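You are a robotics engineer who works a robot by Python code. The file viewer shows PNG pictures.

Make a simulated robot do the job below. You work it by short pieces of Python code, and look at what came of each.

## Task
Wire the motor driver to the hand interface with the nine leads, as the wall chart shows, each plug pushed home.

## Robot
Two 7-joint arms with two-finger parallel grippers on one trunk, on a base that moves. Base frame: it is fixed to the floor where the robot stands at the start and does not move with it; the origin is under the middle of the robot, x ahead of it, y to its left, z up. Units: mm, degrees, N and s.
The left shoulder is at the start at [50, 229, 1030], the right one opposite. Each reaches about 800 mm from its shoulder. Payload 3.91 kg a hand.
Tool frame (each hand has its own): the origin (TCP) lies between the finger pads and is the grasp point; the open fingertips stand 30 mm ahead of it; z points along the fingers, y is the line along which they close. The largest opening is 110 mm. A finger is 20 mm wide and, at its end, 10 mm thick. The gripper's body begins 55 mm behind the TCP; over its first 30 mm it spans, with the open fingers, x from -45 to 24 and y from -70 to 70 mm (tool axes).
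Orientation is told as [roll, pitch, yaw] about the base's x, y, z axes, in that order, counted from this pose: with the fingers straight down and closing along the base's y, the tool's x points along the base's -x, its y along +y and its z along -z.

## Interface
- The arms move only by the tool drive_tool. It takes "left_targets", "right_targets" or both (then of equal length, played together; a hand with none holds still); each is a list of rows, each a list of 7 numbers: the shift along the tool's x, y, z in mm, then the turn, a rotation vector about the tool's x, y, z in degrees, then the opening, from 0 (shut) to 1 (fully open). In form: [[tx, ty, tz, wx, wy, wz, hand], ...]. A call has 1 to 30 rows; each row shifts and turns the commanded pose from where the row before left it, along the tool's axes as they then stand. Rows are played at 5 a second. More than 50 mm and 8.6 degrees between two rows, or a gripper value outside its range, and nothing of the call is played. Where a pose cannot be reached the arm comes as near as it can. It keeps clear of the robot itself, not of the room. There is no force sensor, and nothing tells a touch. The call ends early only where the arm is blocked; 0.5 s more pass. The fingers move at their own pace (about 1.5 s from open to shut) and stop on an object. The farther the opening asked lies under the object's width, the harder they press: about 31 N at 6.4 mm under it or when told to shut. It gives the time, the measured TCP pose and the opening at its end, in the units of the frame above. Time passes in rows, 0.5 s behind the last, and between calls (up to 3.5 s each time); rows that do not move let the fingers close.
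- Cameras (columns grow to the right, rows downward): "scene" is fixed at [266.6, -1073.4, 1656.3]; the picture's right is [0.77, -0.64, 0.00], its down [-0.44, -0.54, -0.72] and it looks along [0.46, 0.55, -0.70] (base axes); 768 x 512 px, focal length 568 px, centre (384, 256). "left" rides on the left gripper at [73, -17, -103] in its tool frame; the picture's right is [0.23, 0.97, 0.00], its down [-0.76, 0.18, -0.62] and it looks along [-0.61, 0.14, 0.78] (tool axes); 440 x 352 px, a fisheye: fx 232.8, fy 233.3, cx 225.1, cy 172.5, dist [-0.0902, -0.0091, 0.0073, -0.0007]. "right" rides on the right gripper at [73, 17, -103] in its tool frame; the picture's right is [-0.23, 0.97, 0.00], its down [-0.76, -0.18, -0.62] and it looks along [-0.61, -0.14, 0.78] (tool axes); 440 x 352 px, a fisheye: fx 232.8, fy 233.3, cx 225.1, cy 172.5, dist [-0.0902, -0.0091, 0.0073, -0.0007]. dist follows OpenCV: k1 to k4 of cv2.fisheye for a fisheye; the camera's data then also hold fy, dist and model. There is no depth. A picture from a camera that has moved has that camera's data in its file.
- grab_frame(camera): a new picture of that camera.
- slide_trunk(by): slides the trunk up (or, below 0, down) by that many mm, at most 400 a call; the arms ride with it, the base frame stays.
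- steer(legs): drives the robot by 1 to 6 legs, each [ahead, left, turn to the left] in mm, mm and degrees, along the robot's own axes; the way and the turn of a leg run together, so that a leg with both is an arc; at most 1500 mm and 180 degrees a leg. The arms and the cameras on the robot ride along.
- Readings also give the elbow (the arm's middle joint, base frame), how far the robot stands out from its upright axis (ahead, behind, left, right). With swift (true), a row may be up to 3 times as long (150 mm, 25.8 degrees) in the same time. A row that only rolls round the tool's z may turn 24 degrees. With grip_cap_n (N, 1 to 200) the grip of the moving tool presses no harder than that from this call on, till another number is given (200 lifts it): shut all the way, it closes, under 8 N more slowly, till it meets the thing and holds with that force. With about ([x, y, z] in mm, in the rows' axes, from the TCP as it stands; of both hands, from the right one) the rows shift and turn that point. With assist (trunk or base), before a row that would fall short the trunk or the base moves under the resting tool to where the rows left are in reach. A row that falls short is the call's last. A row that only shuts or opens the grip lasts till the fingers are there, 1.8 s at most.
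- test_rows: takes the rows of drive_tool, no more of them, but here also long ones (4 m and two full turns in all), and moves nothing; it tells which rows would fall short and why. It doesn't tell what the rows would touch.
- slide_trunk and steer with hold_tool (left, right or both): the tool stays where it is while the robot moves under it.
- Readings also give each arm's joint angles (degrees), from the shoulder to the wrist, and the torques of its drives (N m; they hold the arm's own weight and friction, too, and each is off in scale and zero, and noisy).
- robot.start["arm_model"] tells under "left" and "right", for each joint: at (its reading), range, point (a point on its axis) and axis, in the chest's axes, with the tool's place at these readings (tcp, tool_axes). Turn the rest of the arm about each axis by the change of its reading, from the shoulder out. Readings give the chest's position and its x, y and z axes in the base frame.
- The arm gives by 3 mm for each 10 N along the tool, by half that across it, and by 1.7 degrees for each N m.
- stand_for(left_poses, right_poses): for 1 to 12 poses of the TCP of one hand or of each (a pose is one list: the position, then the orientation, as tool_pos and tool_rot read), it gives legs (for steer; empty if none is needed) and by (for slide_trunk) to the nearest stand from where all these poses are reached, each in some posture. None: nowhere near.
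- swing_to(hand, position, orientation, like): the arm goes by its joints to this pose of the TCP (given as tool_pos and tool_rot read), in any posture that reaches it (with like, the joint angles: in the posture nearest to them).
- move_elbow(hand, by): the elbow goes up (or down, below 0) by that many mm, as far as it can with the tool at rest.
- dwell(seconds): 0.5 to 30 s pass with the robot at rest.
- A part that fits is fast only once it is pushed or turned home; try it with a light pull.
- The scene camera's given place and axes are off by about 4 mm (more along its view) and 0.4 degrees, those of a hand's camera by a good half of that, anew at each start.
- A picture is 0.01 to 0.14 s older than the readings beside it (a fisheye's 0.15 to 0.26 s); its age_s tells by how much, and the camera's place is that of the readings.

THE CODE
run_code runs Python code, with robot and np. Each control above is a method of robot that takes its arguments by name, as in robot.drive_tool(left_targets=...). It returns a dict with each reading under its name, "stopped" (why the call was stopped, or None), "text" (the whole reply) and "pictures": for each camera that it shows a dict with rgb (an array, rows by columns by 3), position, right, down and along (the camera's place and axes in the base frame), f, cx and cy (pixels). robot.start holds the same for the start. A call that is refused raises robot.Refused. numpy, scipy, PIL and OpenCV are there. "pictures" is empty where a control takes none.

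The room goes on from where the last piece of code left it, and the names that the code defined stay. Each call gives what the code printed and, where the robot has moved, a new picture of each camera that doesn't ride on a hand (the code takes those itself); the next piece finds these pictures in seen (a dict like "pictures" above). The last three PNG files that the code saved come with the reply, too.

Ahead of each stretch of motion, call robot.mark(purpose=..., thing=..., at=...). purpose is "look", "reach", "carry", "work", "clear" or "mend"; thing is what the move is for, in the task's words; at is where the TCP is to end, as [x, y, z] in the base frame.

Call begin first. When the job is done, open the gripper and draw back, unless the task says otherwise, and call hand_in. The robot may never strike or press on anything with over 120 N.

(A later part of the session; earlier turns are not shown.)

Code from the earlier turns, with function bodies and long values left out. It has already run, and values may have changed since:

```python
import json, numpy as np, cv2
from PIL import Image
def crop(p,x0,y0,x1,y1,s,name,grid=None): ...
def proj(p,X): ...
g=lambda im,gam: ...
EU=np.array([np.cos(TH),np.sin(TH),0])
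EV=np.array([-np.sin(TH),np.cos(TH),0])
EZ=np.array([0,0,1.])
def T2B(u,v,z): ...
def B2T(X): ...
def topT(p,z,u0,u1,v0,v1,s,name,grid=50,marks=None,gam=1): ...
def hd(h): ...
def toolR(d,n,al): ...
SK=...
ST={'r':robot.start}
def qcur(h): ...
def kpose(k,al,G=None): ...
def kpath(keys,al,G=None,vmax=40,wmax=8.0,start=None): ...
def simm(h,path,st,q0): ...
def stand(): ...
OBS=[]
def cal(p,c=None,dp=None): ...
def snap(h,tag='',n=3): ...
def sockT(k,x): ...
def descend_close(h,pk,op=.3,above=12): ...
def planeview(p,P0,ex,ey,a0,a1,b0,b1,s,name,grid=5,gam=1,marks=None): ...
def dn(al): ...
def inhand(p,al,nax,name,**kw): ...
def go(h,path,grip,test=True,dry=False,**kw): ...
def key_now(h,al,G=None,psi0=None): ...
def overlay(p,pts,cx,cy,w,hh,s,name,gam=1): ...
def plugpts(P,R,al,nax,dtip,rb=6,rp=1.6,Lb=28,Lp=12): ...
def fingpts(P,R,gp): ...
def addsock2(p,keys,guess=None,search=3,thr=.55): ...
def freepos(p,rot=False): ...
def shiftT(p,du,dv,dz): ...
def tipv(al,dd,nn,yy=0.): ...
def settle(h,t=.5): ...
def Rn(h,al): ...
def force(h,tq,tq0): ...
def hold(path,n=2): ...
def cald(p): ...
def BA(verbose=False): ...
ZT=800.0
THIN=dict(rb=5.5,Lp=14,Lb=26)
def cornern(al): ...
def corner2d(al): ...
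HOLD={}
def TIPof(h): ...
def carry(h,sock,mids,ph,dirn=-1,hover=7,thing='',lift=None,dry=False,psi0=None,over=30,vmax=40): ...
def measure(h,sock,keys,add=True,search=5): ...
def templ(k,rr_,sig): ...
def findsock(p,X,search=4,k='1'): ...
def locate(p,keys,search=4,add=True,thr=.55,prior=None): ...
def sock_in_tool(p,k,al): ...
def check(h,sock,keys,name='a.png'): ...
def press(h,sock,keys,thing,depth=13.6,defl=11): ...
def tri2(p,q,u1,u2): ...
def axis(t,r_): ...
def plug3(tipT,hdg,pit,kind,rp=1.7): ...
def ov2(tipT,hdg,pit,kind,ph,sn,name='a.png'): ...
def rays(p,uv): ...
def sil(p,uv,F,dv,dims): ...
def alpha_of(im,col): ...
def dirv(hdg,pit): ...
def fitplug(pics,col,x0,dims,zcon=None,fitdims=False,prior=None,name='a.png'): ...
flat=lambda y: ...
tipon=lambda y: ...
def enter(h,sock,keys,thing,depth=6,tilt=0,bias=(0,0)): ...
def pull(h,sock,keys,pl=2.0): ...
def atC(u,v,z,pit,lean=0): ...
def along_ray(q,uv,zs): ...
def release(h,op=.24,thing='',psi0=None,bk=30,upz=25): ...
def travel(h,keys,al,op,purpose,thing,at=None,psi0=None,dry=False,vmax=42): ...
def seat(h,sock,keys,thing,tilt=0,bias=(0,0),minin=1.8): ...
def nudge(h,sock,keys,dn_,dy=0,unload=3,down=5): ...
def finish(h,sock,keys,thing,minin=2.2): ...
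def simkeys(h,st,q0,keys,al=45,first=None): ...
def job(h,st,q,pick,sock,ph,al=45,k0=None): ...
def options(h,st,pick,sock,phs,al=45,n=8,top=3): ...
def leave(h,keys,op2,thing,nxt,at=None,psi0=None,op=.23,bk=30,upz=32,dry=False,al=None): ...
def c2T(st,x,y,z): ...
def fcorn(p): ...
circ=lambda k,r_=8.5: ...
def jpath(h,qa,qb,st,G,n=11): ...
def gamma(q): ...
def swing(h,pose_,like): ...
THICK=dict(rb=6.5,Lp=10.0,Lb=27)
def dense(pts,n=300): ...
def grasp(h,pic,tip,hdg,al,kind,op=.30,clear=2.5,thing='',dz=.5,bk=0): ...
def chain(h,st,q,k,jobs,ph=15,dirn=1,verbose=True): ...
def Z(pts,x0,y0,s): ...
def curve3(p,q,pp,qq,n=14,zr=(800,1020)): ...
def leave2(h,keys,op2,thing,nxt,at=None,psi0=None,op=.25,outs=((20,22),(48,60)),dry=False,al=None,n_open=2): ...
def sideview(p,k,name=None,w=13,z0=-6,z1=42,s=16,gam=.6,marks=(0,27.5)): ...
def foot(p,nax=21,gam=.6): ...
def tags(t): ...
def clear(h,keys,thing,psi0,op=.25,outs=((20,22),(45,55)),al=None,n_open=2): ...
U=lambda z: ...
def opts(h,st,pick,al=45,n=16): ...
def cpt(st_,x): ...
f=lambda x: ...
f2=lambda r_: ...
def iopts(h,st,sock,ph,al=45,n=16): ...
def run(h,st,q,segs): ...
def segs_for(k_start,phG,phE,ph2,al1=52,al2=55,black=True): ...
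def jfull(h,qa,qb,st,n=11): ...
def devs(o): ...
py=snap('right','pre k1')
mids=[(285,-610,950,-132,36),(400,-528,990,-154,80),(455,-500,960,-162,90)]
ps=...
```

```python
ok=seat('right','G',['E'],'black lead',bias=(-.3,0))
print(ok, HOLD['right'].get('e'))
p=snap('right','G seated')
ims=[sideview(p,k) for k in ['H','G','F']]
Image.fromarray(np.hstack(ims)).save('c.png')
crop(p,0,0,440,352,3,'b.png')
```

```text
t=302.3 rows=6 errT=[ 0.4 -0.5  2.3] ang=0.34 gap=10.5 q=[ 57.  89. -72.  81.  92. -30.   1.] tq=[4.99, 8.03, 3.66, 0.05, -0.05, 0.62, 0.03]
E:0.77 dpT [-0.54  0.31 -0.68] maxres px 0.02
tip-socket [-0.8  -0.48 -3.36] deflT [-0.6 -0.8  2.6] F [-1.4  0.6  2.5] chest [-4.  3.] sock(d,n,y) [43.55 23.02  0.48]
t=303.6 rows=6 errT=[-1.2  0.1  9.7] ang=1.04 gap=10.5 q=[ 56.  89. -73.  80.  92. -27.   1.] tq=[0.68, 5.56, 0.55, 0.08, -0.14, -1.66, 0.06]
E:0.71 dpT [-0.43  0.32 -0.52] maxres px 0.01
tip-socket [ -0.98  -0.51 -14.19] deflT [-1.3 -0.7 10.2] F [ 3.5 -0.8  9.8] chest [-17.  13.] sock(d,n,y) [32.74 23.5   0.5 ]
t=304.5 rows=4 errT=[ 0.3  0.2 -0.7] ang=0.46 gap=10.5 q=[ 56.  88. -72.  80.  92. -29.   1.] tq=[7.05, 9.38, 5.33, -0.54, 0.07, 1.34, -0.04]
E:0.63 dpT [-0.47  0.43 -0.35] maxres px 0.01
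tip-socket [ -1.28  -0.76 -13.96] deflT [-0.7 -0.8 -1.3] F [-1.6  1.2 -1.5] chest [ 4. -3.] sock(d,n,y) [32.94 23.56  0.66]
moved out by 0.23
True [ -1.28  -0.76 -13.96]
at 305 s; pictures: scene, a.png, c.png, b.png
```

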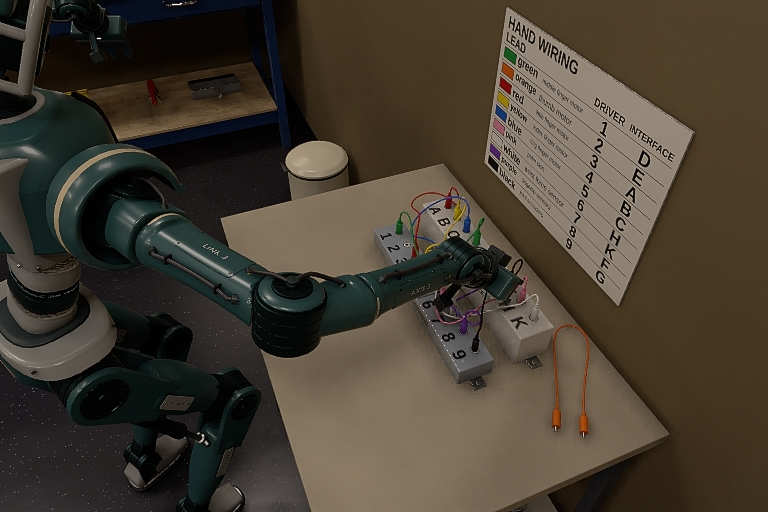

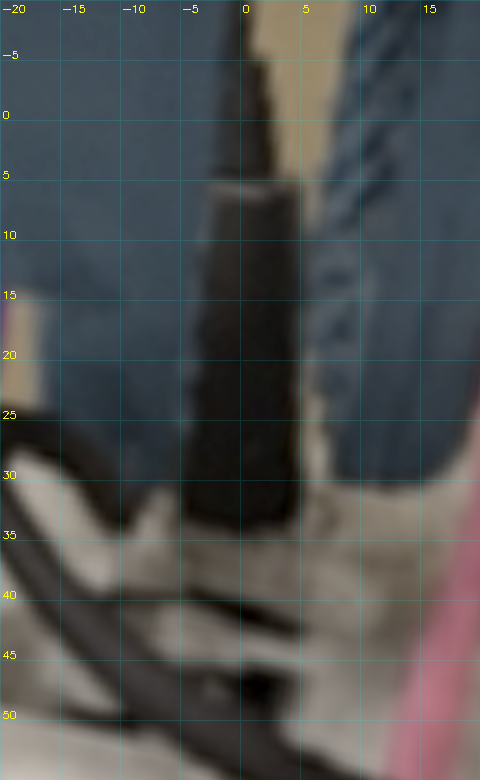

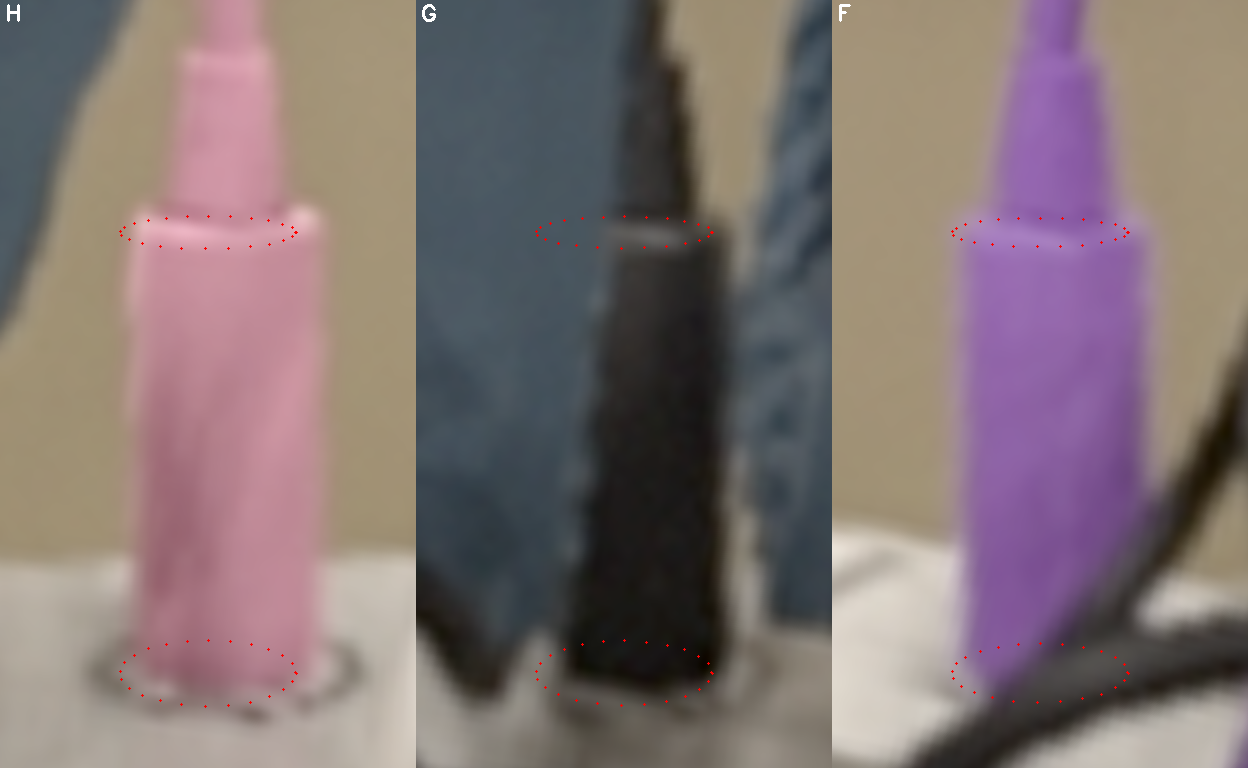

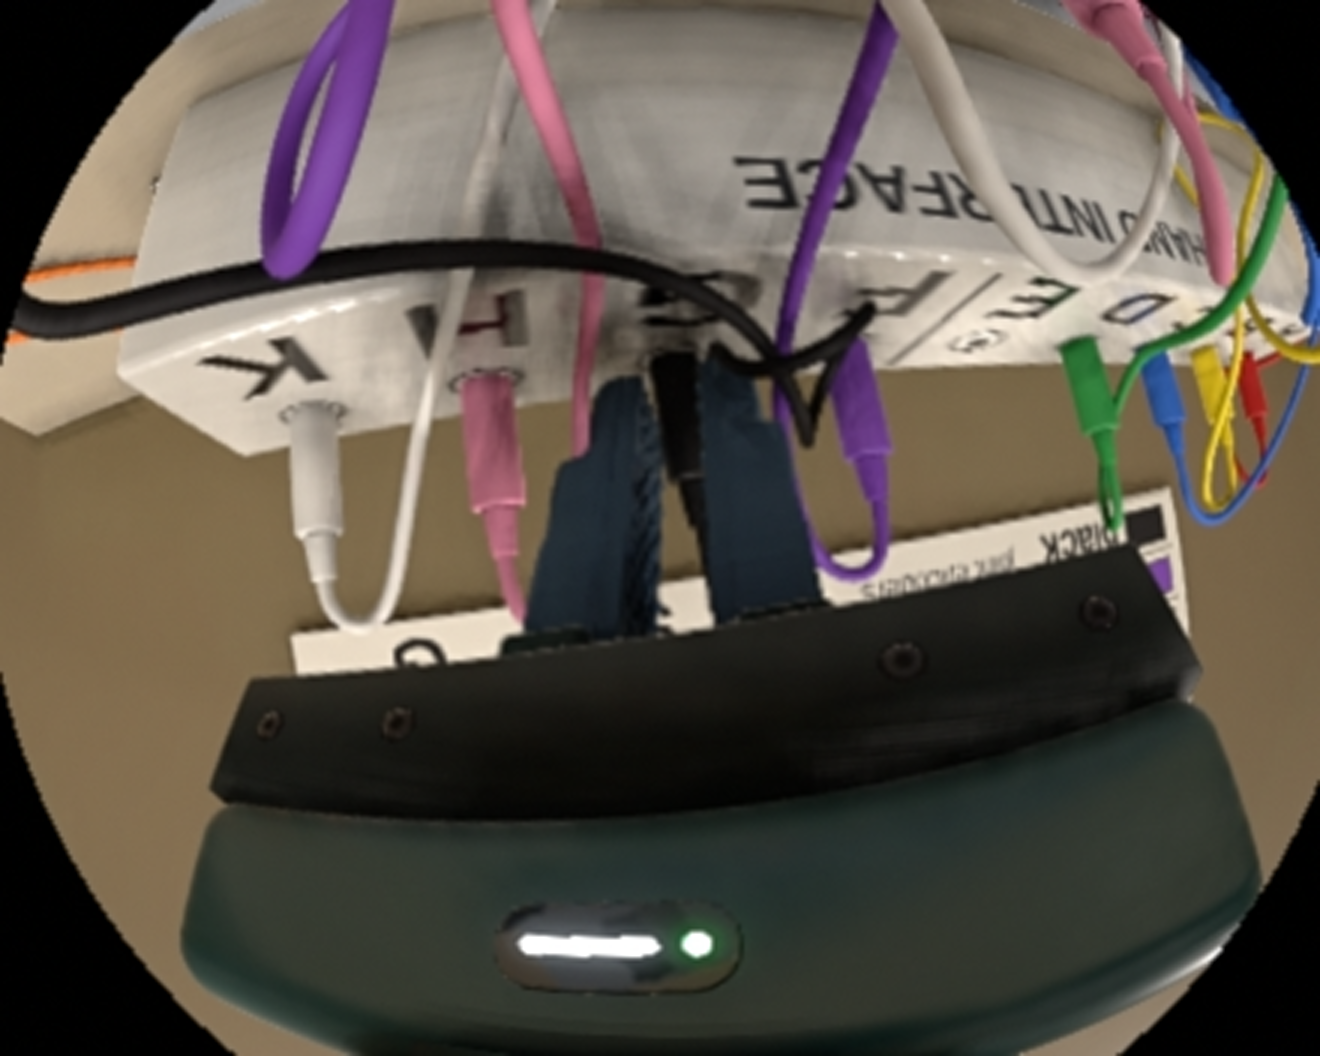

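```python
r=ST['r']
for k,v in r.items():
    if k not in('pictures','text'): print(k,v)
print(stand(), B2T(np.array([266.6,-1073.4,1656.3])))
ps=snap('scene','pre orange')
topT(cal(ps),806.5,330,600,-830,-560,4,'a.png',20)
topT(cal(ps),0,-900,300,-1200,200,.7,'b.png',100)
```

```text
stopped None
time 304.5
left_tool_pos [606.5, 343.3, 1076.4]
left_tool_rot [0.2, -37.5, 49.9]
left_finger_gap 25.5
left_joint angles [135.9, 83.4, -117.9, 128.8, -112.6, 95.7, -100.3]
left_joint torques [6.48, -9.88, 5.83, -0.06, -0.24, -0.18, -0.1]
left_elbow [281.2, 407.8, 1167.2]
right_tool_pos [879.4, -659.5, 908.6]
right_tool_rot [0.5, -45.0, 0.8]
right_finger_gap 10.5
right_joint angles [56.1, 88.5, -72.2, 80.1, 91.8, -29.1, 0.6]
right_joint torques [7.05, 9.38, 5.33, -0.54, 0.07, 1.34, -0.04]
right_elbow [454.1, -648.1, 1122.9]
trunk travel left (down, up) [-354.0, 149.0]
robot x, y, heading [284.3, -129.8, 10.4]
stands out [521.0, 295.0, 599.0, 675.0]
chest position [286.8, -132.8, 1133.8]
chest axes [[0.984, 0.1781, -0.0003], [-0.1781, 0.984, 0.0003], [0.0004, -0.0003, 1.0]]
arm_model {'left': {'at': [116.24, -2.29, -82.87, 70.3, -66.72, 103.69, -102.85], 'range': [[-66.0, 170.0], [-23.0, 147.0], [-147.0, 147.0], [2.0, 144.0], [-164.0, 164.0], [-115.0, 115.0], [-172.0, 172.0]], 'point': [[50.0, 164.6, 0.0], [50.0, 229.0, 0.0], [133.4, 225.3, 41.1], [326.0, 196.8, 138.8], [364.4, 111.8, 169.3], [408.6, -81.4, 217.6], [408.7, -81.4, 162.6]], 'axis': [[0.0, -1.0, 0.0], [-0.4421, 0.0, 0.897], [-0.8963, 0.04, -0.4417], [0.4342, -0.1239, -0.8922], [-0.217, 0.9469, -0.2371], [0.9747, 0.2235, 0.0004], [-0.0005, 0.0003, 1.0]], 'slides': [False, False, False, False, False, False, False], 'tcp': [408.7, -81.4, 27.6], 'tool_axes': [[-1.0, -0.0012, -0.0005], [-0.0012, 1.0, -0.0003], [0.0005, -0.0003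, -1.0]]}, 'right': {'at': [12.1, 119.29, 25.17, 103.55, -48.93, 115.16, -153.3], 'range': [[-66.0, 170.0], [-23.0, 147.0], [-147.0, 147.0], [2.0, 144.0], [-164.0, 164.0], [-115.0, 115.0], [-172.0, 172.0]], 'point': [[50.0, -164.6, 0.0], [50.0, -229.0, 0.0], [40.5, -310.1, 44.5], [34.4, -495.2, 159.3], [113.8, -472.2, 212.0], [278.7, -389.2, 298.7], [278.7, -389.2, 243.7]], 'axis': [[0.0, -1.0, 0.0], [-0.9778, 0.0, -0.2096], [-0.1025, -0.8722, 0.4783], [-0.5814, 0.4427, 0.6826], [0.8087, 0.4067, 0.425], [-0.4494, 0.8933, 0.0002], [-0.0003, 0.0001, -1.0]], 'slides': [False, False, False, False, False, False, False], 'tcp': [278.7, -389.2, 108.7], 'tool_axes': [[-1.0, -0.0001, 0.0003], [-0.0001, 1.0, 0.0001], [-0.0003, 0.0001, -1.0]]}}
stopped in leg 1 the robot was blocked (the scanner: something stands in the base's way); the commanded pose is now the measured one
left joints allow a turn about the tool's z of [70.0, -270.0]
right joints allow a turn about the tool's z of [170.0, -170.0]
(np.float64(-289.8701088065941), np.float64(-179.54653998463246), np.float64(27.6), np.float64(1133.8)) [  -31.02 -1084.05  1656.3 ]
at 305 s; pictures: a.png, b.png
```

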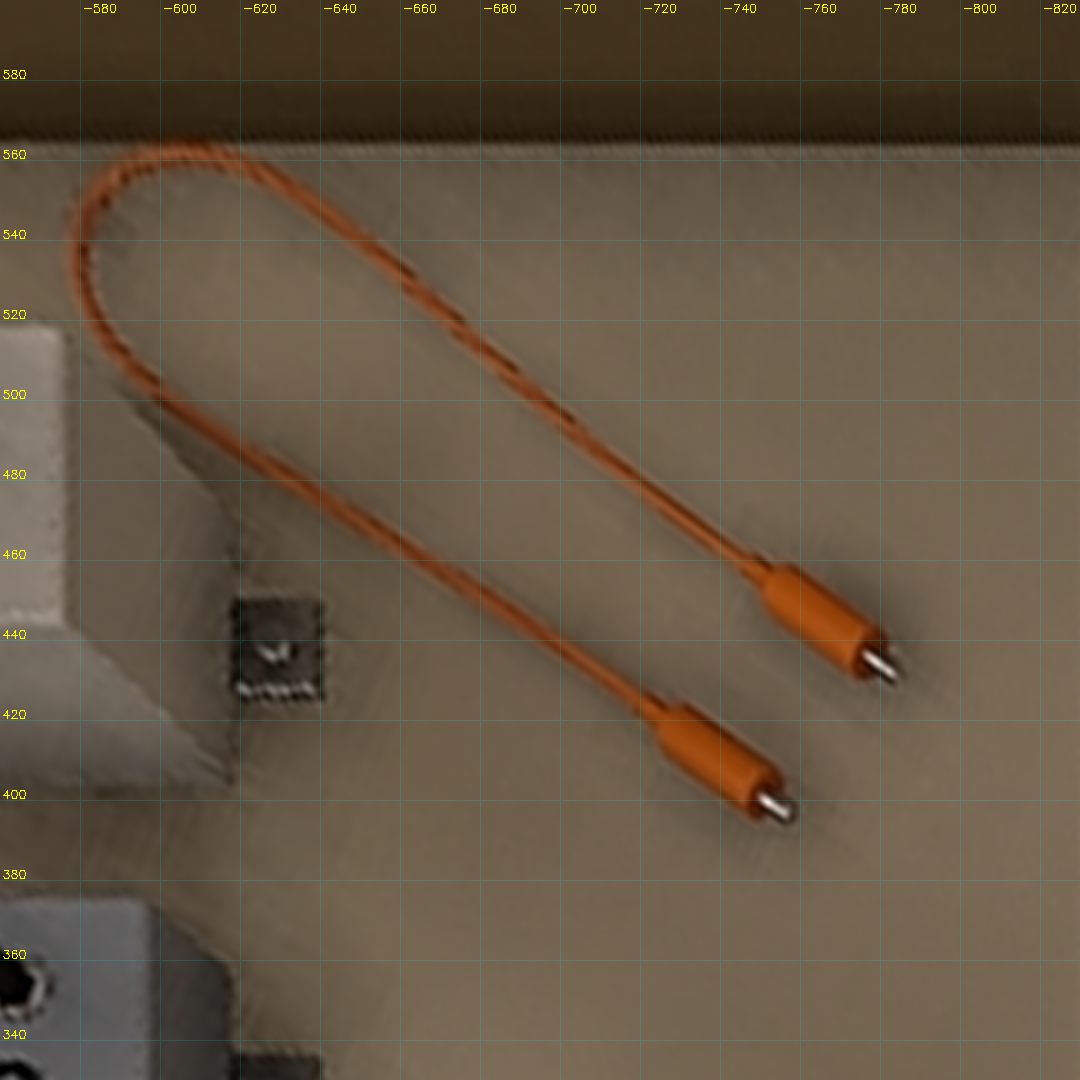

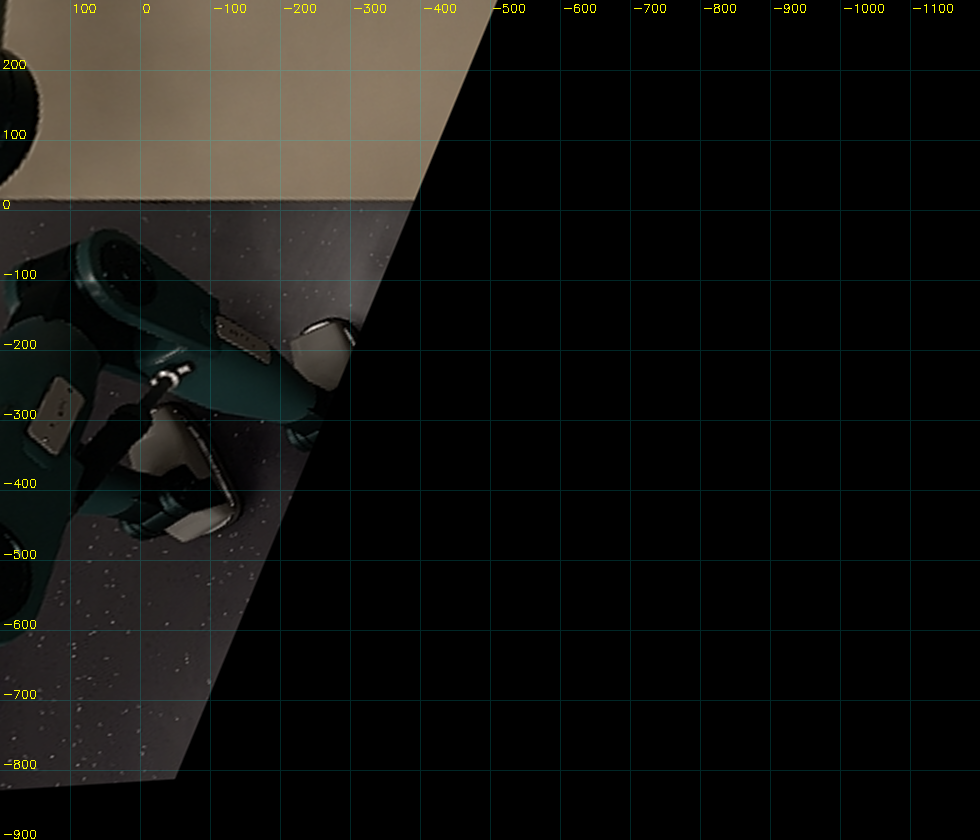

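```python
pr=robot.start['pictures']['right']
topT(pr,0,-1000,300,-1400,200,.6,'a.png',100,gam=.6)
print(tags() if callable(tags) else tags)
```

```text
Traceback (most recent call last):
  File "code178", line 3, in <module>
    print(tags() if callable(tags) else tags)
          ~~~~^^
TypeError: tags() missing 1 required positional argument: 't'
at 305 s; pictures: a.png
```

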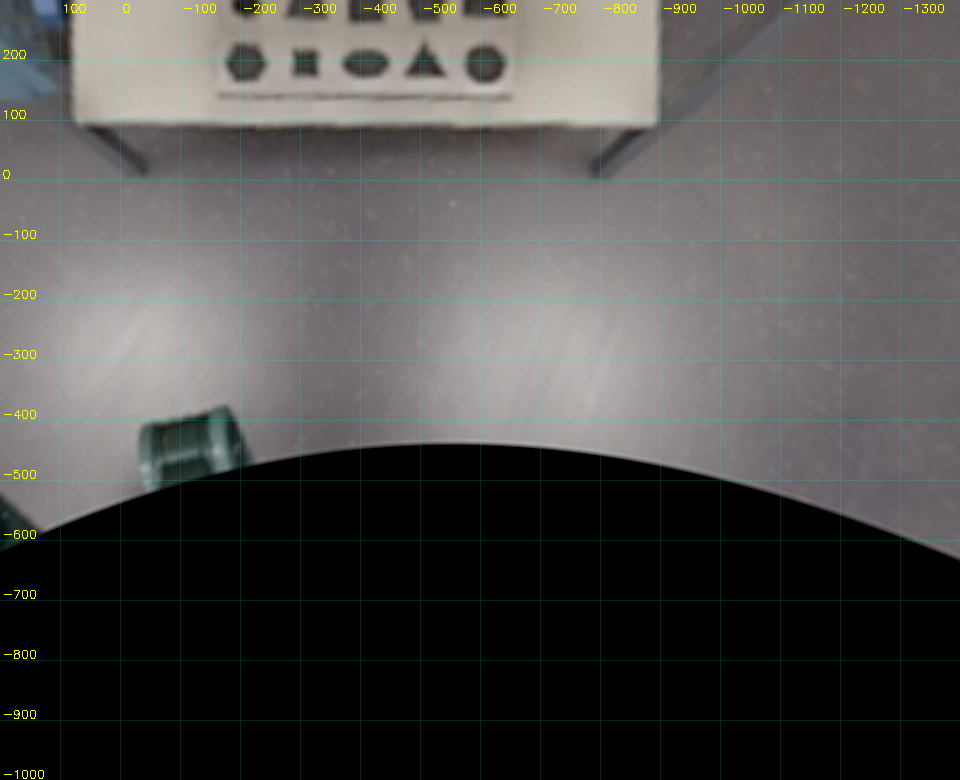

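```python
k0=key_now('right',45,psi0=-162); print(np.round(k0,1), stand())
def ride(k,s0,s1):
    a=np.radians(s1[2]-s0[2]); x,y=k[0]-s0[0],k[1]-s0[1]
    return (s1[0]+x*np.cos(a)-y*np.sin(a),s1[1]+x*np.sin(a)+y*np.cos(a),k[2]+s1[3]-s0[3],k[3]+s1[2]-s0[2],k[4])
s0=(-291.5,-181,27.6,1128)
K1=(300,-590,1050,-172,70)
b=hd(k0[3]); b=np.array([b@EU,b@EV])
ks=[k0]+[(k0[0]+x*b[0],k0[1]+x*b[1],k0[2]+z,k0[3],k0[4]) for x,z in ((20,22),(45,55))]+[K1]
o=simm('right',kpath(ks,45),s0,qcur('right')); print(o)
for s1 in [(-296,-560,65,1090),(-296,-520,60,1090),(-296,-560,55,1090),(-296,-600,65,1090),(-296,-560,65,1128),(-296,-560,75,1090),(-296,-500,65,1090)]:
    k=ride(K1,s0,s1); print(s1,np.round(k))
    k=(*k[:4],k[4]+7)
    sg=segs_for(k,25,25,25,black=False)
    run('right',s1,o['q'],sg)
```

```text
[ 453.4 -500.6  895.2 -162.    90.2] (np.float64(-289.8701088065941), np.float64(-179.54653998463246), np.float64(27.6), np.float64(1133.8))
{'m': 33, 'e': np.float64(0.0), 'ok': True, 'jump': 11, 'q': array([ 61., 114., -53.,  96., 100., -74.,   7.])}
(-296, -560, 65, 1090) [ 422. -526. 1012. -135.   70.]
   to o1 16 0.0 True jump 14 [-10.  95. -27.  55.  97. -97. -30.]
   o1>E 22 0.0 True jump 17 [ 49.  99. -67. 108.  35. -48.  81.]
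   to o2 11 0.1 True jump 26 [-55. 100.   5.  43. 109. -88. -43.]
   o2>2 21 0.1 True jump 25 [ 26.  66. -36. 115.  14. -80.  81.]
(-296, -520, 60, 1090) [ 423. -548. 1012. -140.   70.]
   to o1 15 0.0 True jump 19 [-48. 101.   1.  52. 106. -92. -34.]
   o1>E 20 0.0 True jump 21 [ 45.  98. -62. 109.  36. -46.  77.]
   to o2 2 3.2 True jump 20 [-64. 108.   0.  40. 123. -83. -48.]
   o2>2 11 0.0 True jump 23 [ 26.  66. -37. 117.  13. -79.  79.]
(-296, -560, 55, 1090) [ 417. -651. 1012. -145.   70.]
   to o1 2 5.5 True jump 19 [-64. 119.   0.  51. 128. -85. -34.]
   o1>E 7 0.0 True jump 17 [ 23.  72. -22. 102.  32. -62.  57.]
   to o2 2 25.6 True jump 20 [-64. 123.  -9.  43. 137. -81. -46.]
   o2>2 2 9.6 True jump 14 [-64. 137.  32. 106.  33. -60. 123.]
(-296, -600, 65, 1090) [ 422. -566. 1012. -135.   70.]
   to o1 15 0.0 True jump 16 [-44. 101.  -1.  55. 108. -93. -27.]
   o1>E 19 0.0 True jump 19 [ 38.  92. -51. 105.  35. -53.  78.]
   to o2 4 0.0 True jump 19 [-62. 106.   6.  43. 117. -87. -41.]
   o2>2 7 0.0 True jump 24 [-59. 130.  25. 108.  33. -62. 125.]
(-296, -560, 65, 1128) [ 422. -526. 1050. -135.   70.]
   to o1 16 0.0 True jump 14 [ 12.  87. -42.  51.  88. -98. -30.]
   o1>E 19 0.0 True jump 19 [ 48.  97. -72. 106.  28. -45.  87.]
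   to o2 14 0.0 True jump 22 [ 18.  79. -31.  37.  69. -99. -44.]
   o2>2 16 0.0 True jump 16 [ 28.  67. -45. 111.  10. -76.  87.]
(-296, -560, 75, 1090) [ 405. -401. 1012. -125.   70.]
   to o1 13 0.0 True jump 16 [ 29. 103. -87.  56. 114. -86. -35.]
   o1>E 16 0.0 True jump 16 [ 73. 115. -93. 112.  35. -44.  79.]
   to o2 11 0.0 True jump 20 [ 31.  99. -87.  44. 112. -85. -47.]
   o2>2 18 0.0 True jump 13 [ 44.  91. -68. 121.  20. -73. 103.]
(-296, -500, 65, 1090) [ 422. -466. 1012. -135.   70.]
   to o1 17 0.0 True jump 14 [ 10.  97. -56.  52. 103. -90. -37.]
   o1>E 23 0.0 True jump 18 [ 63. 109. -84. 112.  35. -41.  78.]
   to o2 16 0.0 True jump 22 [  7.  90. -41.  38.  90. -92. -49.]
   o2>2 17 0.0 True jump 14 [ 36.  85. -57. 123.  17. -72.  96.]
at 305 s; pictures: none, as the robot has not moved
```

```python
def graspPose(tip,hdg,al,kind,clear,dz=.6):
    dt=corner2d(al)+clear+kind['Lp']; nax=cornern(al)-kind['rb']
    R=toolR(hd(hdg),-EZ,al); P=T2B(tip[0],tip[1],ZT+kind['rb']-.4+dz)-R@tipv(al,dt,nax); return P,R
def boxclr(P,R):
    pts=np.array([[x,y,z] for x in np.linspace(-45,24,8) for y in np.linspace(-70,70,15) for z in np.linspace(-85,-55,4)])
    W=np.array([B2T(P+R@p_) for p_ in pts])
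    def dist(lo,hi): return np.linalg.norm(np.maximum(np.maximum(lo-W,W-hi),0),axis=1).min()
    wr=B2T(P+R@np.array([0,0,-190.]))
    return dict(iface=round(dist(np.array([403,-617,800]),np.array([480,-200,873]))),drv=round(dist(np.array([280,-617,800]),np.array([366,-200,840]))),wall=round(579-W[:,0].max()),wrist=wr.round(),tcp=B2T(P).round())
for al in (45,48,50,52,55):
    print(al,'o1',boxclr(*graspPose((397,-758),-124,al,THICK,5)))
    print(al,'o2',boxclr(*graspPose((431,-784),-127,al,THICK,5)))
for al in (50,55,58):
  for tp,hg in (((445,-760),-118),((455,-745),-110),((465,-735),-105)):
    print(al,tp,hg,boxclr(*graspPose(tp,hg,al,THICK,5)))
for s1 in [(-296,-500,65,1128),(-296,-520,65,1128),(-296,-480,62,1128),(-296,-540,66,1128),(-296,-450,65,1128)]:
    k=ride(K1,s0,s1); print(s1,np.round(k))
    k=(*k[:4],k[4]+5)
    run('right',s1,o['q'],segs_for(k,25,25,25,al1=50,black=False))
```

```text
45 o1 {'iface': 0, 'drv': 35, 'wall': 48, 'wrist': array([ 496., -611.,  963.]), 'tcp': array([ 421., -722.,  828.])}
45 o2 {'iface': 17, 'drv': 83, 'wall': 11, 'wrist': array([ 538., -642.,  963.]), 'tcp': array([ 457., -749.,  828.])}
48 o1 {'iface': 0, 'drv': 36, 'wall': 50, 'wrist': array([ 492., -617.,  970.]), 'tcp': array([ 421., -723.,  829.])}
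48 o2 {'iface': 19, 'drv': 83, 'wall': 12, 'wrist': array([ 533., -649.,  970.]), 'tcp': array([ 457., -750.,  829.])}
50 o1 {'iface': 0, 'drv': 36, 'wall': 51, 'wrist': array([ 489., -622.,  975.]), 'tcp': array([ 420., -723.,  830.])}
50 o2 {'iface': 20, 'drv': 84, 'wall': 13, 'wrist': array([ 530., -653.,  975.]), 'tcp': array([ 456., -751.,  830.])}
52 o1 {'iface': 0, 'drv': 37, 'wall': 52, 'wrist': array([ 486., -627.,  980.]), 'tcp': array([ 420., -724.,  830.])}
52 o2 {'iface': 22, 'drv': 84, 'wall': 14, 'wrist': array([ 526., -658.,  980.]), 'tcp': array([ 456., -751.,  830.])}
55 o1 {'iface': 1, 'drv': 37, 'wall': 54, 'wrist': array([ 481., -634.,  986.]), 'tcp': array([ 420., -725.,  831.])}
55 o2 {'iface': 24, 'drv': 84, 'wall': 16, 'wrist': array([ 521., -665.,  986.]), 'tcp': array([ 455., -752.,  831.])}
50 (445, -760) -118 {'iface': 0, 'drv': 69, 'wall': 11, 'wrist': array([ 522., -615.,  975.]), 'tcp': array([ 465., -723.,  830.])}
50 (455, -745) -110 {'iface': 0, 'drv': 60, 'wall': 13, 'wrist': array([ 511., -591.,  975.]), 'tcp': array([ 469., -706.,  830.])}
50 (465, -735) -105 {'iface': 0, 'drv': 59, 'wall': 12, 'wrist': array([ 507., -577.,  975.]), 'tcp': array([ 476., -694.,  830.])}
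55 (445, -760) -118 {'iface': 1, 'drv': 70, 'wall': 13, 'wrist': array([ 515., -628.,  986.]), 'tcp': array([ 464., -724.,  831.])}
55 (455, -745) -110 {'iface': 0, 'drv': 60, 'wall': 15, 'wrist': array([ 506., -605.,  986.]), 'tcp': array([ 469., -707.,  831.])}
55 (465, -735) -105 {'iface': 0, 'drv': 60, 'wall': 14, 'wrist': array([ 504., -591.,  986.]), 'tcp': array([ 475., -696.,  831.])}
58 (445, -760) -118 {'iface': 6, 'drv': 70, 'wall': 15, 'wrist': array([ 511., -636.,  992.]), 'tcp': array([ 463., -725.,  831.])}
58 (455, -745) -110 {'iface': 0, 'drv': 61, 'wall': 16, 'wrist': array([ 503., -613.,  992.]), 'tcp': array([ 468., -708.,  831.])}
58 (465, -735) -105 {'iface': 0, 'drv': 60, 'wall': 15, 'wrist': array([ 501., -600.,  992.]), 'tcp': array([ 475., -697.,  831.])}
(-296, -500, 65, 1128) [ 422. -466. 1050. -135.   70.]
   to o1 19 0.0 True jump 10 [ 17.  90. -59.  45.  96. -92. -37.]
   o1>E 24 0.0 True jump 21 [ 59. 106. -86. 109.  31. -39.  83.]
   to o2 15 0.0 True jump 29 [ 21.  84. -53.  32.  87. -90. -51.]
   o2>2 18 0.0 True jump 15 [ 38.  82. -66. 120.  12. -70. 101.]
(-296, -520, 65, 1128) [ 422. -486. 1050. -135.   70.]
   to o1 18 0.0 True jump 9 [ 15.  88. -53.  47.  92. -94. -35.]
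   o1>E 21 0.0 True jump 20 [ 55. 103. -80. 108.  32. -41.  84.]
   to o2 17 0.0 True jump 26 [ 19.  83. -45.  35.  82. -93. -48.]
   o2>2 20 0.0 True jump 15 [ 34.  78. -58. 117.  12. -72.  97.]
(-296, -480, 62, 1128) [ 423. -483. 1050. -138.   70.]
   to o1 18 0.0 True jump 9 [ 15.  86. -48.  43.  86. -95. -39.]
   o1>E 20 0.0 True jump 21 [ 56. 104. -82. 109.  32. -38.  82.]
   to o2 16 0.0 True jump 31 [ 23.  79. -39.  28.  70. -94. -54.]
   o2>2 17 0.0 True jump 15 [ 36.  81. -63. 120.  11. -70.  99.]
(-296, -540, 66, 1128) [ 422. -493. 1050. -134.   70.]
   to o1 17 0.0 True jump 9 [ 14.  88. -51.  48.  93. -95. -33.]
   o1>E 20 0.0 True jump 20 [ 53. 101. -78. 107.  32. -43.  85.]
   to o2 18 0.0 True jump 25 [ 17.  84. -44.  36.  83. -93. -45.]
   o2>2 22 0.0 True jump 15 [ 32.  75. -54. 115.  12. -74.  95.]
(-296, -450, 65, 1128) [ 422. -416. 1050. -135.   70.]
   to o1 18 0.0 True jump 11 [ 23.  91. -76.  40. 104. -86. -45.]
   o1>E 20 0.0 True jump 19 [ 70. 113. -97. 110.  32. -34.  77.]
   to o2 8 0.0 True jump 40 [ 26.  83. -69.  21.  97. -85. -60.]
   o2>2 12 0.0 True jump 15 [ 49.  92. -83. 125.   8. -66. 108.]
at 305 s; pictures: none, as the robot has not moved
```

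```python
cands=[]
for i,o_ in enumerate(OBS):
    for h in('left','right'):
        if o_['cam']==h: continue
        if 'poses' not in o_: continue
        P,R=o_['poses'][h]; c=P+R@np.array([0,0,-80.]); v=c-o_['position']; dist=np.linalg.norm(v); v/=dist
        if v@o_['along']<.75: continue
        cands.append((i,o_['cam'],h,round(dist),(R.T@v).round(2)))
print(len(cands))
for ax in (0,1):
    print('axis',ax)
    for c in sorted(cands,key=lambda c:-abs(c[4][ax]))[:8]: print(c,OBS[c[0]]['tag'])
```

```text
75
axis 0
(20, 'scene', 'left', 1005, array([-1.  ,  0.04,  0.  ])) 
(55, 'scene', 'left', 934, array([-0.98, -0.13,  0.12])) 
(176, 'scene', 'right', 915, array([-0.98, -0.12,  0.14])) pre k1
(4, 'scene', 'left', 1051, array([-0.9 , -0.43,  0.08])) pre white1
(64, 'scene', 'left', 937, array([-0.9 ,  0.39,  0.2 ])) 
(30, 'scene', 'left', 873, array([-0.67,  0.43,  0.61])) 
(61, 'scene', 'left', 1036, array([0.59, 0.7 , 0.41])) 
(162, 'scene', 'right', 1061, array([-0.59,  0.71,  0.37])) pre g2
axis 1
(106, 'scene', 'right', 1206, array([0.  , 0.88, 0.48])) stand3
(132, 'scene', 'right', 1156, array([0.31, 0.85, 0.42])) unhook
(142, 'scene', 'right', 1137, array([0.07, 0.84, 0.54])) afterA
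(102, 'scene', 'right', 919, array([0.14, 0.81, 0.57])) afterC
(134, 'scene', 'right', 1188, array([0.48, 0.81, 0.32])) hoverA3
(140, 'scene', 'right', 1196, array([0.49, 0.81, 0.33])) inA
(130, 'scene', 'right', 1168, array([0.31, 0.8 , 0.52])) hoverA2
(50, 'scene', 'left', 1028, array([0.4 , 0.75, 0.53]))
at 305 s; pictures: none, as the robot has not moved
```

```python
def toolview(o_,h,plane,off=0,s=2.6,gam=.55):
    P,R=o_['poses'][h]; q=cal(o_) if o_['cam']=='scene' else cald(o_)
    A,Zz=np.meshgrid(np.arange(-110,110,1/s),np.arange(-260,45,1/s))
    L=np.stack([A,0*A+off,Zz],-1) if plane=='xz' else np.stack([0*A+off,A,Zz],-1)
    uv=proj(q,P+L@R.T).astype(np.float32); im=cv2.remap(g(o_['rgb'],gam),uv[...,0],uv[...,1],cv2.INTER_CUBIC); ov=im.copy()
    for a in range(-100,110,20): cv2.line(ov,(int((a+110)*s),0),(int((a+110)*s),im.shape[0]),(0,255,255),1)
    for z in range(-260,45,20): cv2.line(ov,(0,int((z+260)*s)),(im.shape[1],int((z+260)*s)),(0,255,255),1)
    im=cv2.addWeighted(im,.85,ov,.15,0)
    for a in range(-100,110,20): cv2.putText(im,str(a),(int((a+110)*s)+2,12),0,.4,(255,255,0),1)
    for z in range(-240,45,20): cv2.putText(im,str(z),(2,int((z+260)*s)-2),0,.4,(255,255,0),1)
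    return im
Image.fromarray(np.hstack([toolview(OBS[20],'left','yz'),toolview(OBS[176],'right','yz'),toolview(OBS[55],'left','yz')])).save('a.png')
Image.fromarray(np.hstack([toolview(OBS[106],'right','xz'),toolview(OBS[102],'right','xz'),toolview(OBS[132],'right','xz')])).save('b.png')
```

```text
at 305 s; pictures: a.png, b.png
```

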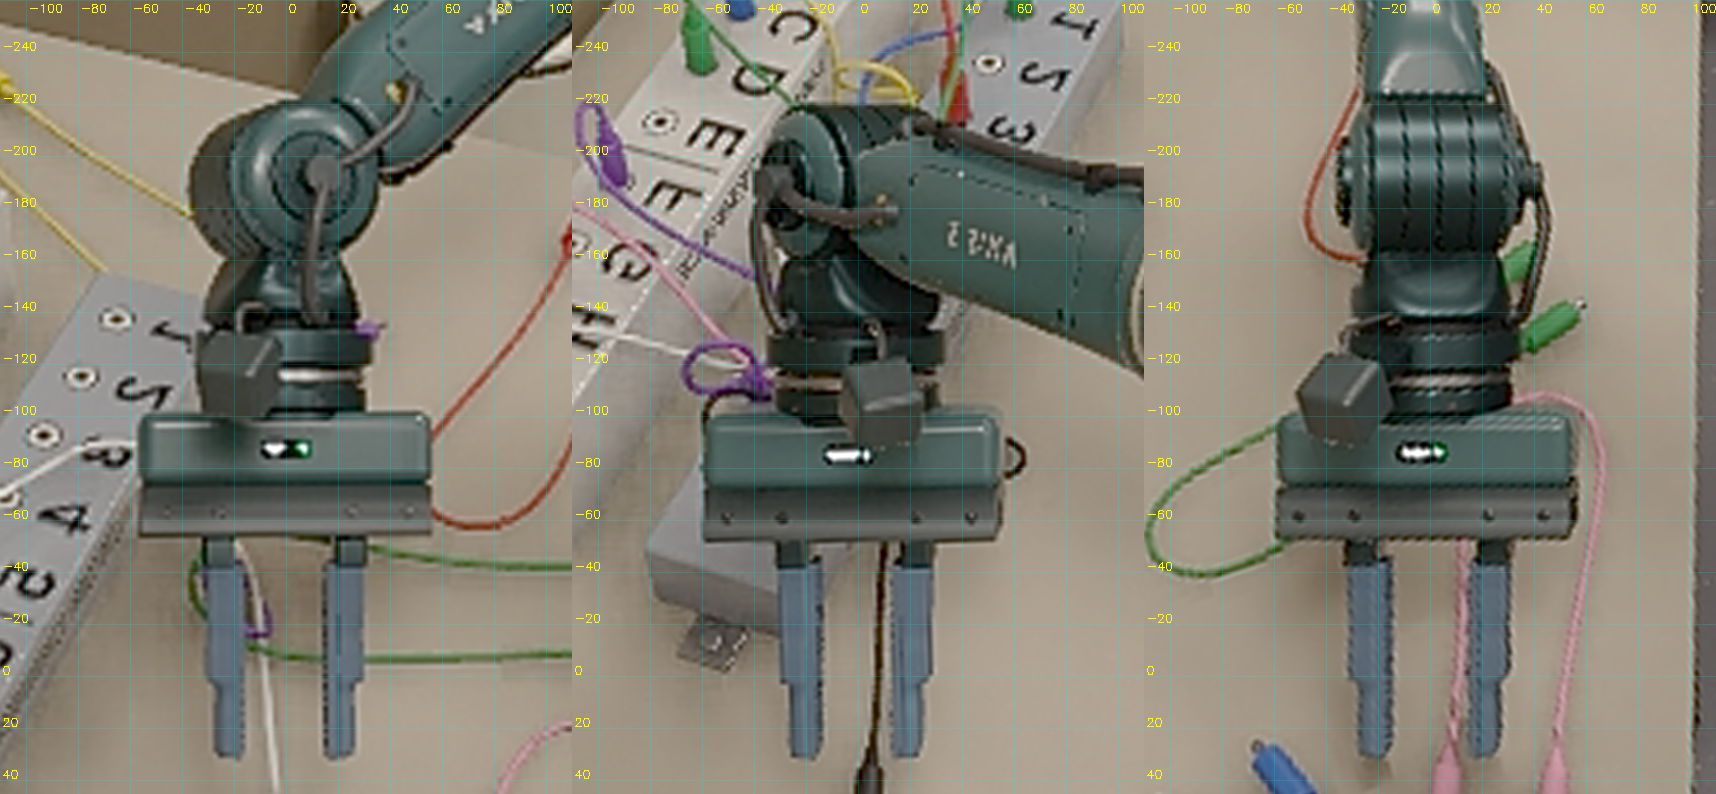

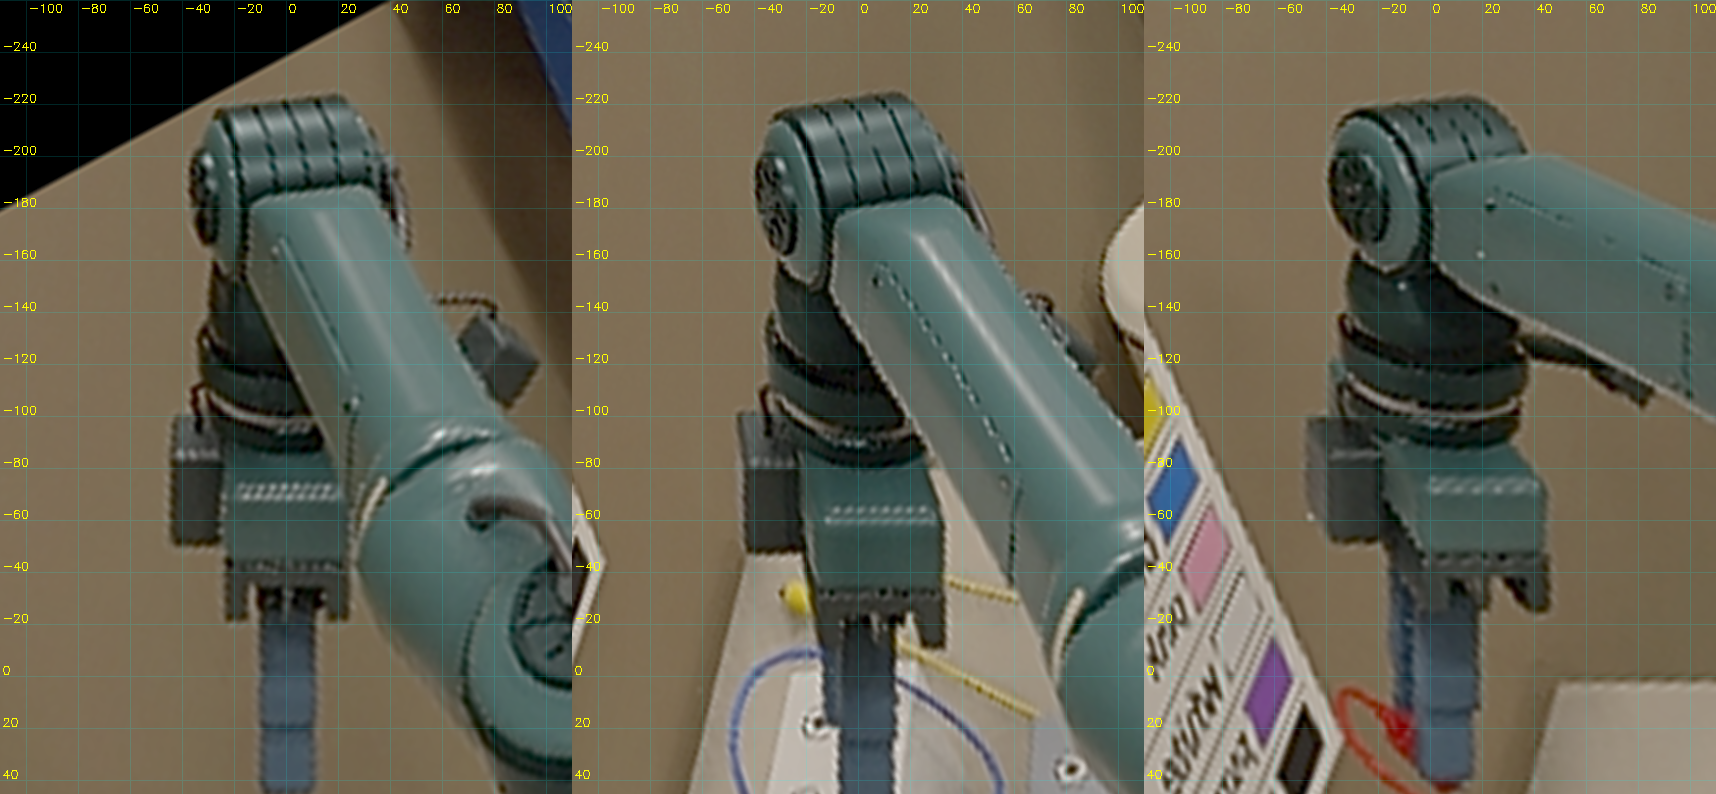

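```python
def boxpts(x,y,z,n=(5,9,4)): return np.array([[a,b,c] for a in np.linspace(*x,n[0]) for b in np.linspace(*y,n[1]) for c in np.linspace(*z,n[2])])
GP=np.vstack([boxpts((-25,25),(-57,57),(-100,-54)),boxpts((-46,-24),(-20,20),(-95,-55)),
   [[34*np.cos(t),34*np.sin(t),z] for t in np.arange(0,6.28,.3) for z in(-100,-130,-160)],
   [[45*np.cos(t)*np.cos(s_),45*np.sin(t)*np.cos(s_),-190+38*np.sin(s_)] for t in np.arange(0,6.28,.3) for s_ in(-1,-.5,0,.5,1)]])
CAMP=boxpts((64,98),(2,34),(-130,-95),(3,3,3))
def clr(P,R):
    W=np.array([B2T(P+R@p_) for p_ in GP])
    def dist(lo,hi): return round(np.linalg.norm(np.maximum(np.maximum(np.array(lo)-W,W-np.array(hi)),0),axis=1).min())
    return dict(iface=dist([405,-615,800],[480,-200,873]),K=dist([447,-590,873],[460,-577,915]),Karc=dist([425,-590,900],[460,-560,945]),wall=round(579-W[:,0].max()))
for al in (45,48,50,52,55):
    print(al,'o1',clr(*graspPose((397,-758),-124,al,THICK,5)),'o2',clr(*graspPose((431,-784),-127,al,THICK,5)))
for al in (50,55,58):
  for tp,hg in (((445,-760),-118),((455,-745),-110),((465,-735),-105),((410,-740),-120),((415,-730),-115)):
    print(al,tp,hg,clr(*graspPose(tp,hg,al,THICK,5)))
# camera at insertion
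for al in (45,48,50,52):
  for ph in (15,25,35):
    dt=corner2d(al)+5+10; T=tipv(al,dt,cornern(al)-6.5); P,R=kpose((*SK['E'][:2],SK['E'][2]-10,ph-180,90),al,T)
    W=np.array([B2T(P+R@p_) for p_ in CAMP]); print(al,ph,W.min(0).round(),W.max(0).round())
```

```text
45 o1 {'iface': 9, 'K': 20, 'Karc': 5, 'wall': 39} o2 {'iface': 31, 'K': 55, 'Karc': 52, 'wall': -2}
48 o1 {'iface': 14, 'K': 26, 'Karc': 8, 'wall': 44} o2 {'iface': 35, 'K': 58, 'Karc': 53, 'wall': 2}
50 o1 {'iface': 16, 'K': 30, 'Karc': 11, 'wall': 47} o2 {'iface': 39, 'K': 60, 'Karc': 55, 'wall': 6}
52 o1 {'iface': 19, 'K': 35, 'Karc': 16, 'wall': 50} o2 {'iface': 42, 'K': 62, 'Karc': 58, 'wall': 9}
55 o1 {'iface': 24, 'K': 43, 'Karc': 21, 'wall': 55} o2 {'iface': 47, 'K': 65, 'Karc': 62, 'wall': 15}
50 (445, -760) -118 {'iface': 17, 'K': 33, 'Karc': 30, 'wall': 14}
50 (455, -745) -110 {'iface': 1, 'K': 18, 'Karc': 16, 'wall': 24}
50 (465, -735) -105 {'iface': 0, 'K': 10, 'Karc': 12, 'wall': 26}
50 (410, -740) -120 {'iface': 0, 'K': 13, 'Karc': 4, 'wall': 44}
50 (415, -730) -115 {'iface': 0, 'K': 0, 'Karc': 0, 'wall': 52}
55 (445, -760) -118 {'iface': 23, 'K': 39, 'Karc': 36, 'wall': 21}
55 (455, -745) -110 {'iface': 6, 'K': 25, 'Karc': 20, 'wall': 29}
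55 (465, -735) -105 {'iface': 0, 'K': 17, 'Karc': 15, 'wall': 28}
55 (410, -740) -120 {'iface': 7, 'K': 22, 'Karc': 9, 'wall': 51}
55 (415, -730) -115 {'iface': 0, 'K': 8, 'Karc': 2, 'wall': 58}
58 (445, -760) -118 {'iface': 27, 'K': 43, 'Karc': 40, 'wall': 25}
58 (455, -745) -110 {'iface': 9, 'K': 30, 'Karc': 24, 'wall': 32}
58 (465, -735) -105 {'iface': 3, 'K': 22, 'Karc': 18, 'wall': 30}
58 (410, -740) -120 {'iface': 10, 'K': 29, 'Karc': 15, 'wall': 56}
58 (415, -730) -115 {'iface': 3, 'K': 15, 'Karc': 8, 'wall': 61}
45 15 [ 268. -461.  906.] [ 324. -417.  954.]
45 25 [ 274. -491.  906.] [ 331. -441.  954.]
45 35 [ 284. -518.  906.] [ 343. -464.  954.]
48 15 [ 267. -461.  898.] [ 322. -417.  946.]
48 25 [ 272. -491.  898.] [ 330. -442.  946.]
48 35 [ 283. -519.  898.] [ 341. -465.  946.]
50 15 [ 266. -461.  892.] [ 321. -418.  941.]
50 25 [ 271. -492.  892.] [ 329. -442.  941.]
50 35 [ 282. -520.  892.] [ 341. -466.  941.]
52 15 [ 265. -461.  887.] [ 320. -418.  935.]
52 25 [ 271. -492.  887.] [ 328. -442.  935.]
52 35 [ 282. -520.  887.] [ 340. -466.  935.]
at 305 s; pictures: none, as the robot has not moved
```

```python
K1=(295,-595,1030,-174,66)
r=clear('right',[K1],'black lead',psi0=-162,op=.23)
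p=snap('right','after G'); ps=snap('scene','after G')
crop(p,0,0,440,352,3,'a.png'); crop(ps,360,170,620,450,4,'b.png')
```

```text
{'m': 33, 'e': np.float64(0.0), 'ok': True, 'jump': 12, 'q': array([ 59., 114., -55.,  96., 100., -74.,   8.])}
test ok 7
t=307.0 rows=10 errT=[-0.5  2.1  1.2] ang=0.19 gap=25.7 q=[ 56. 114. -53.  96. 100. -73.   9.] tq=[1.4, 7.85, 4.67, -0.88, -0.03, 0.35, -0.06]
at 307 s; pictures: scene, a.png, b.png
```

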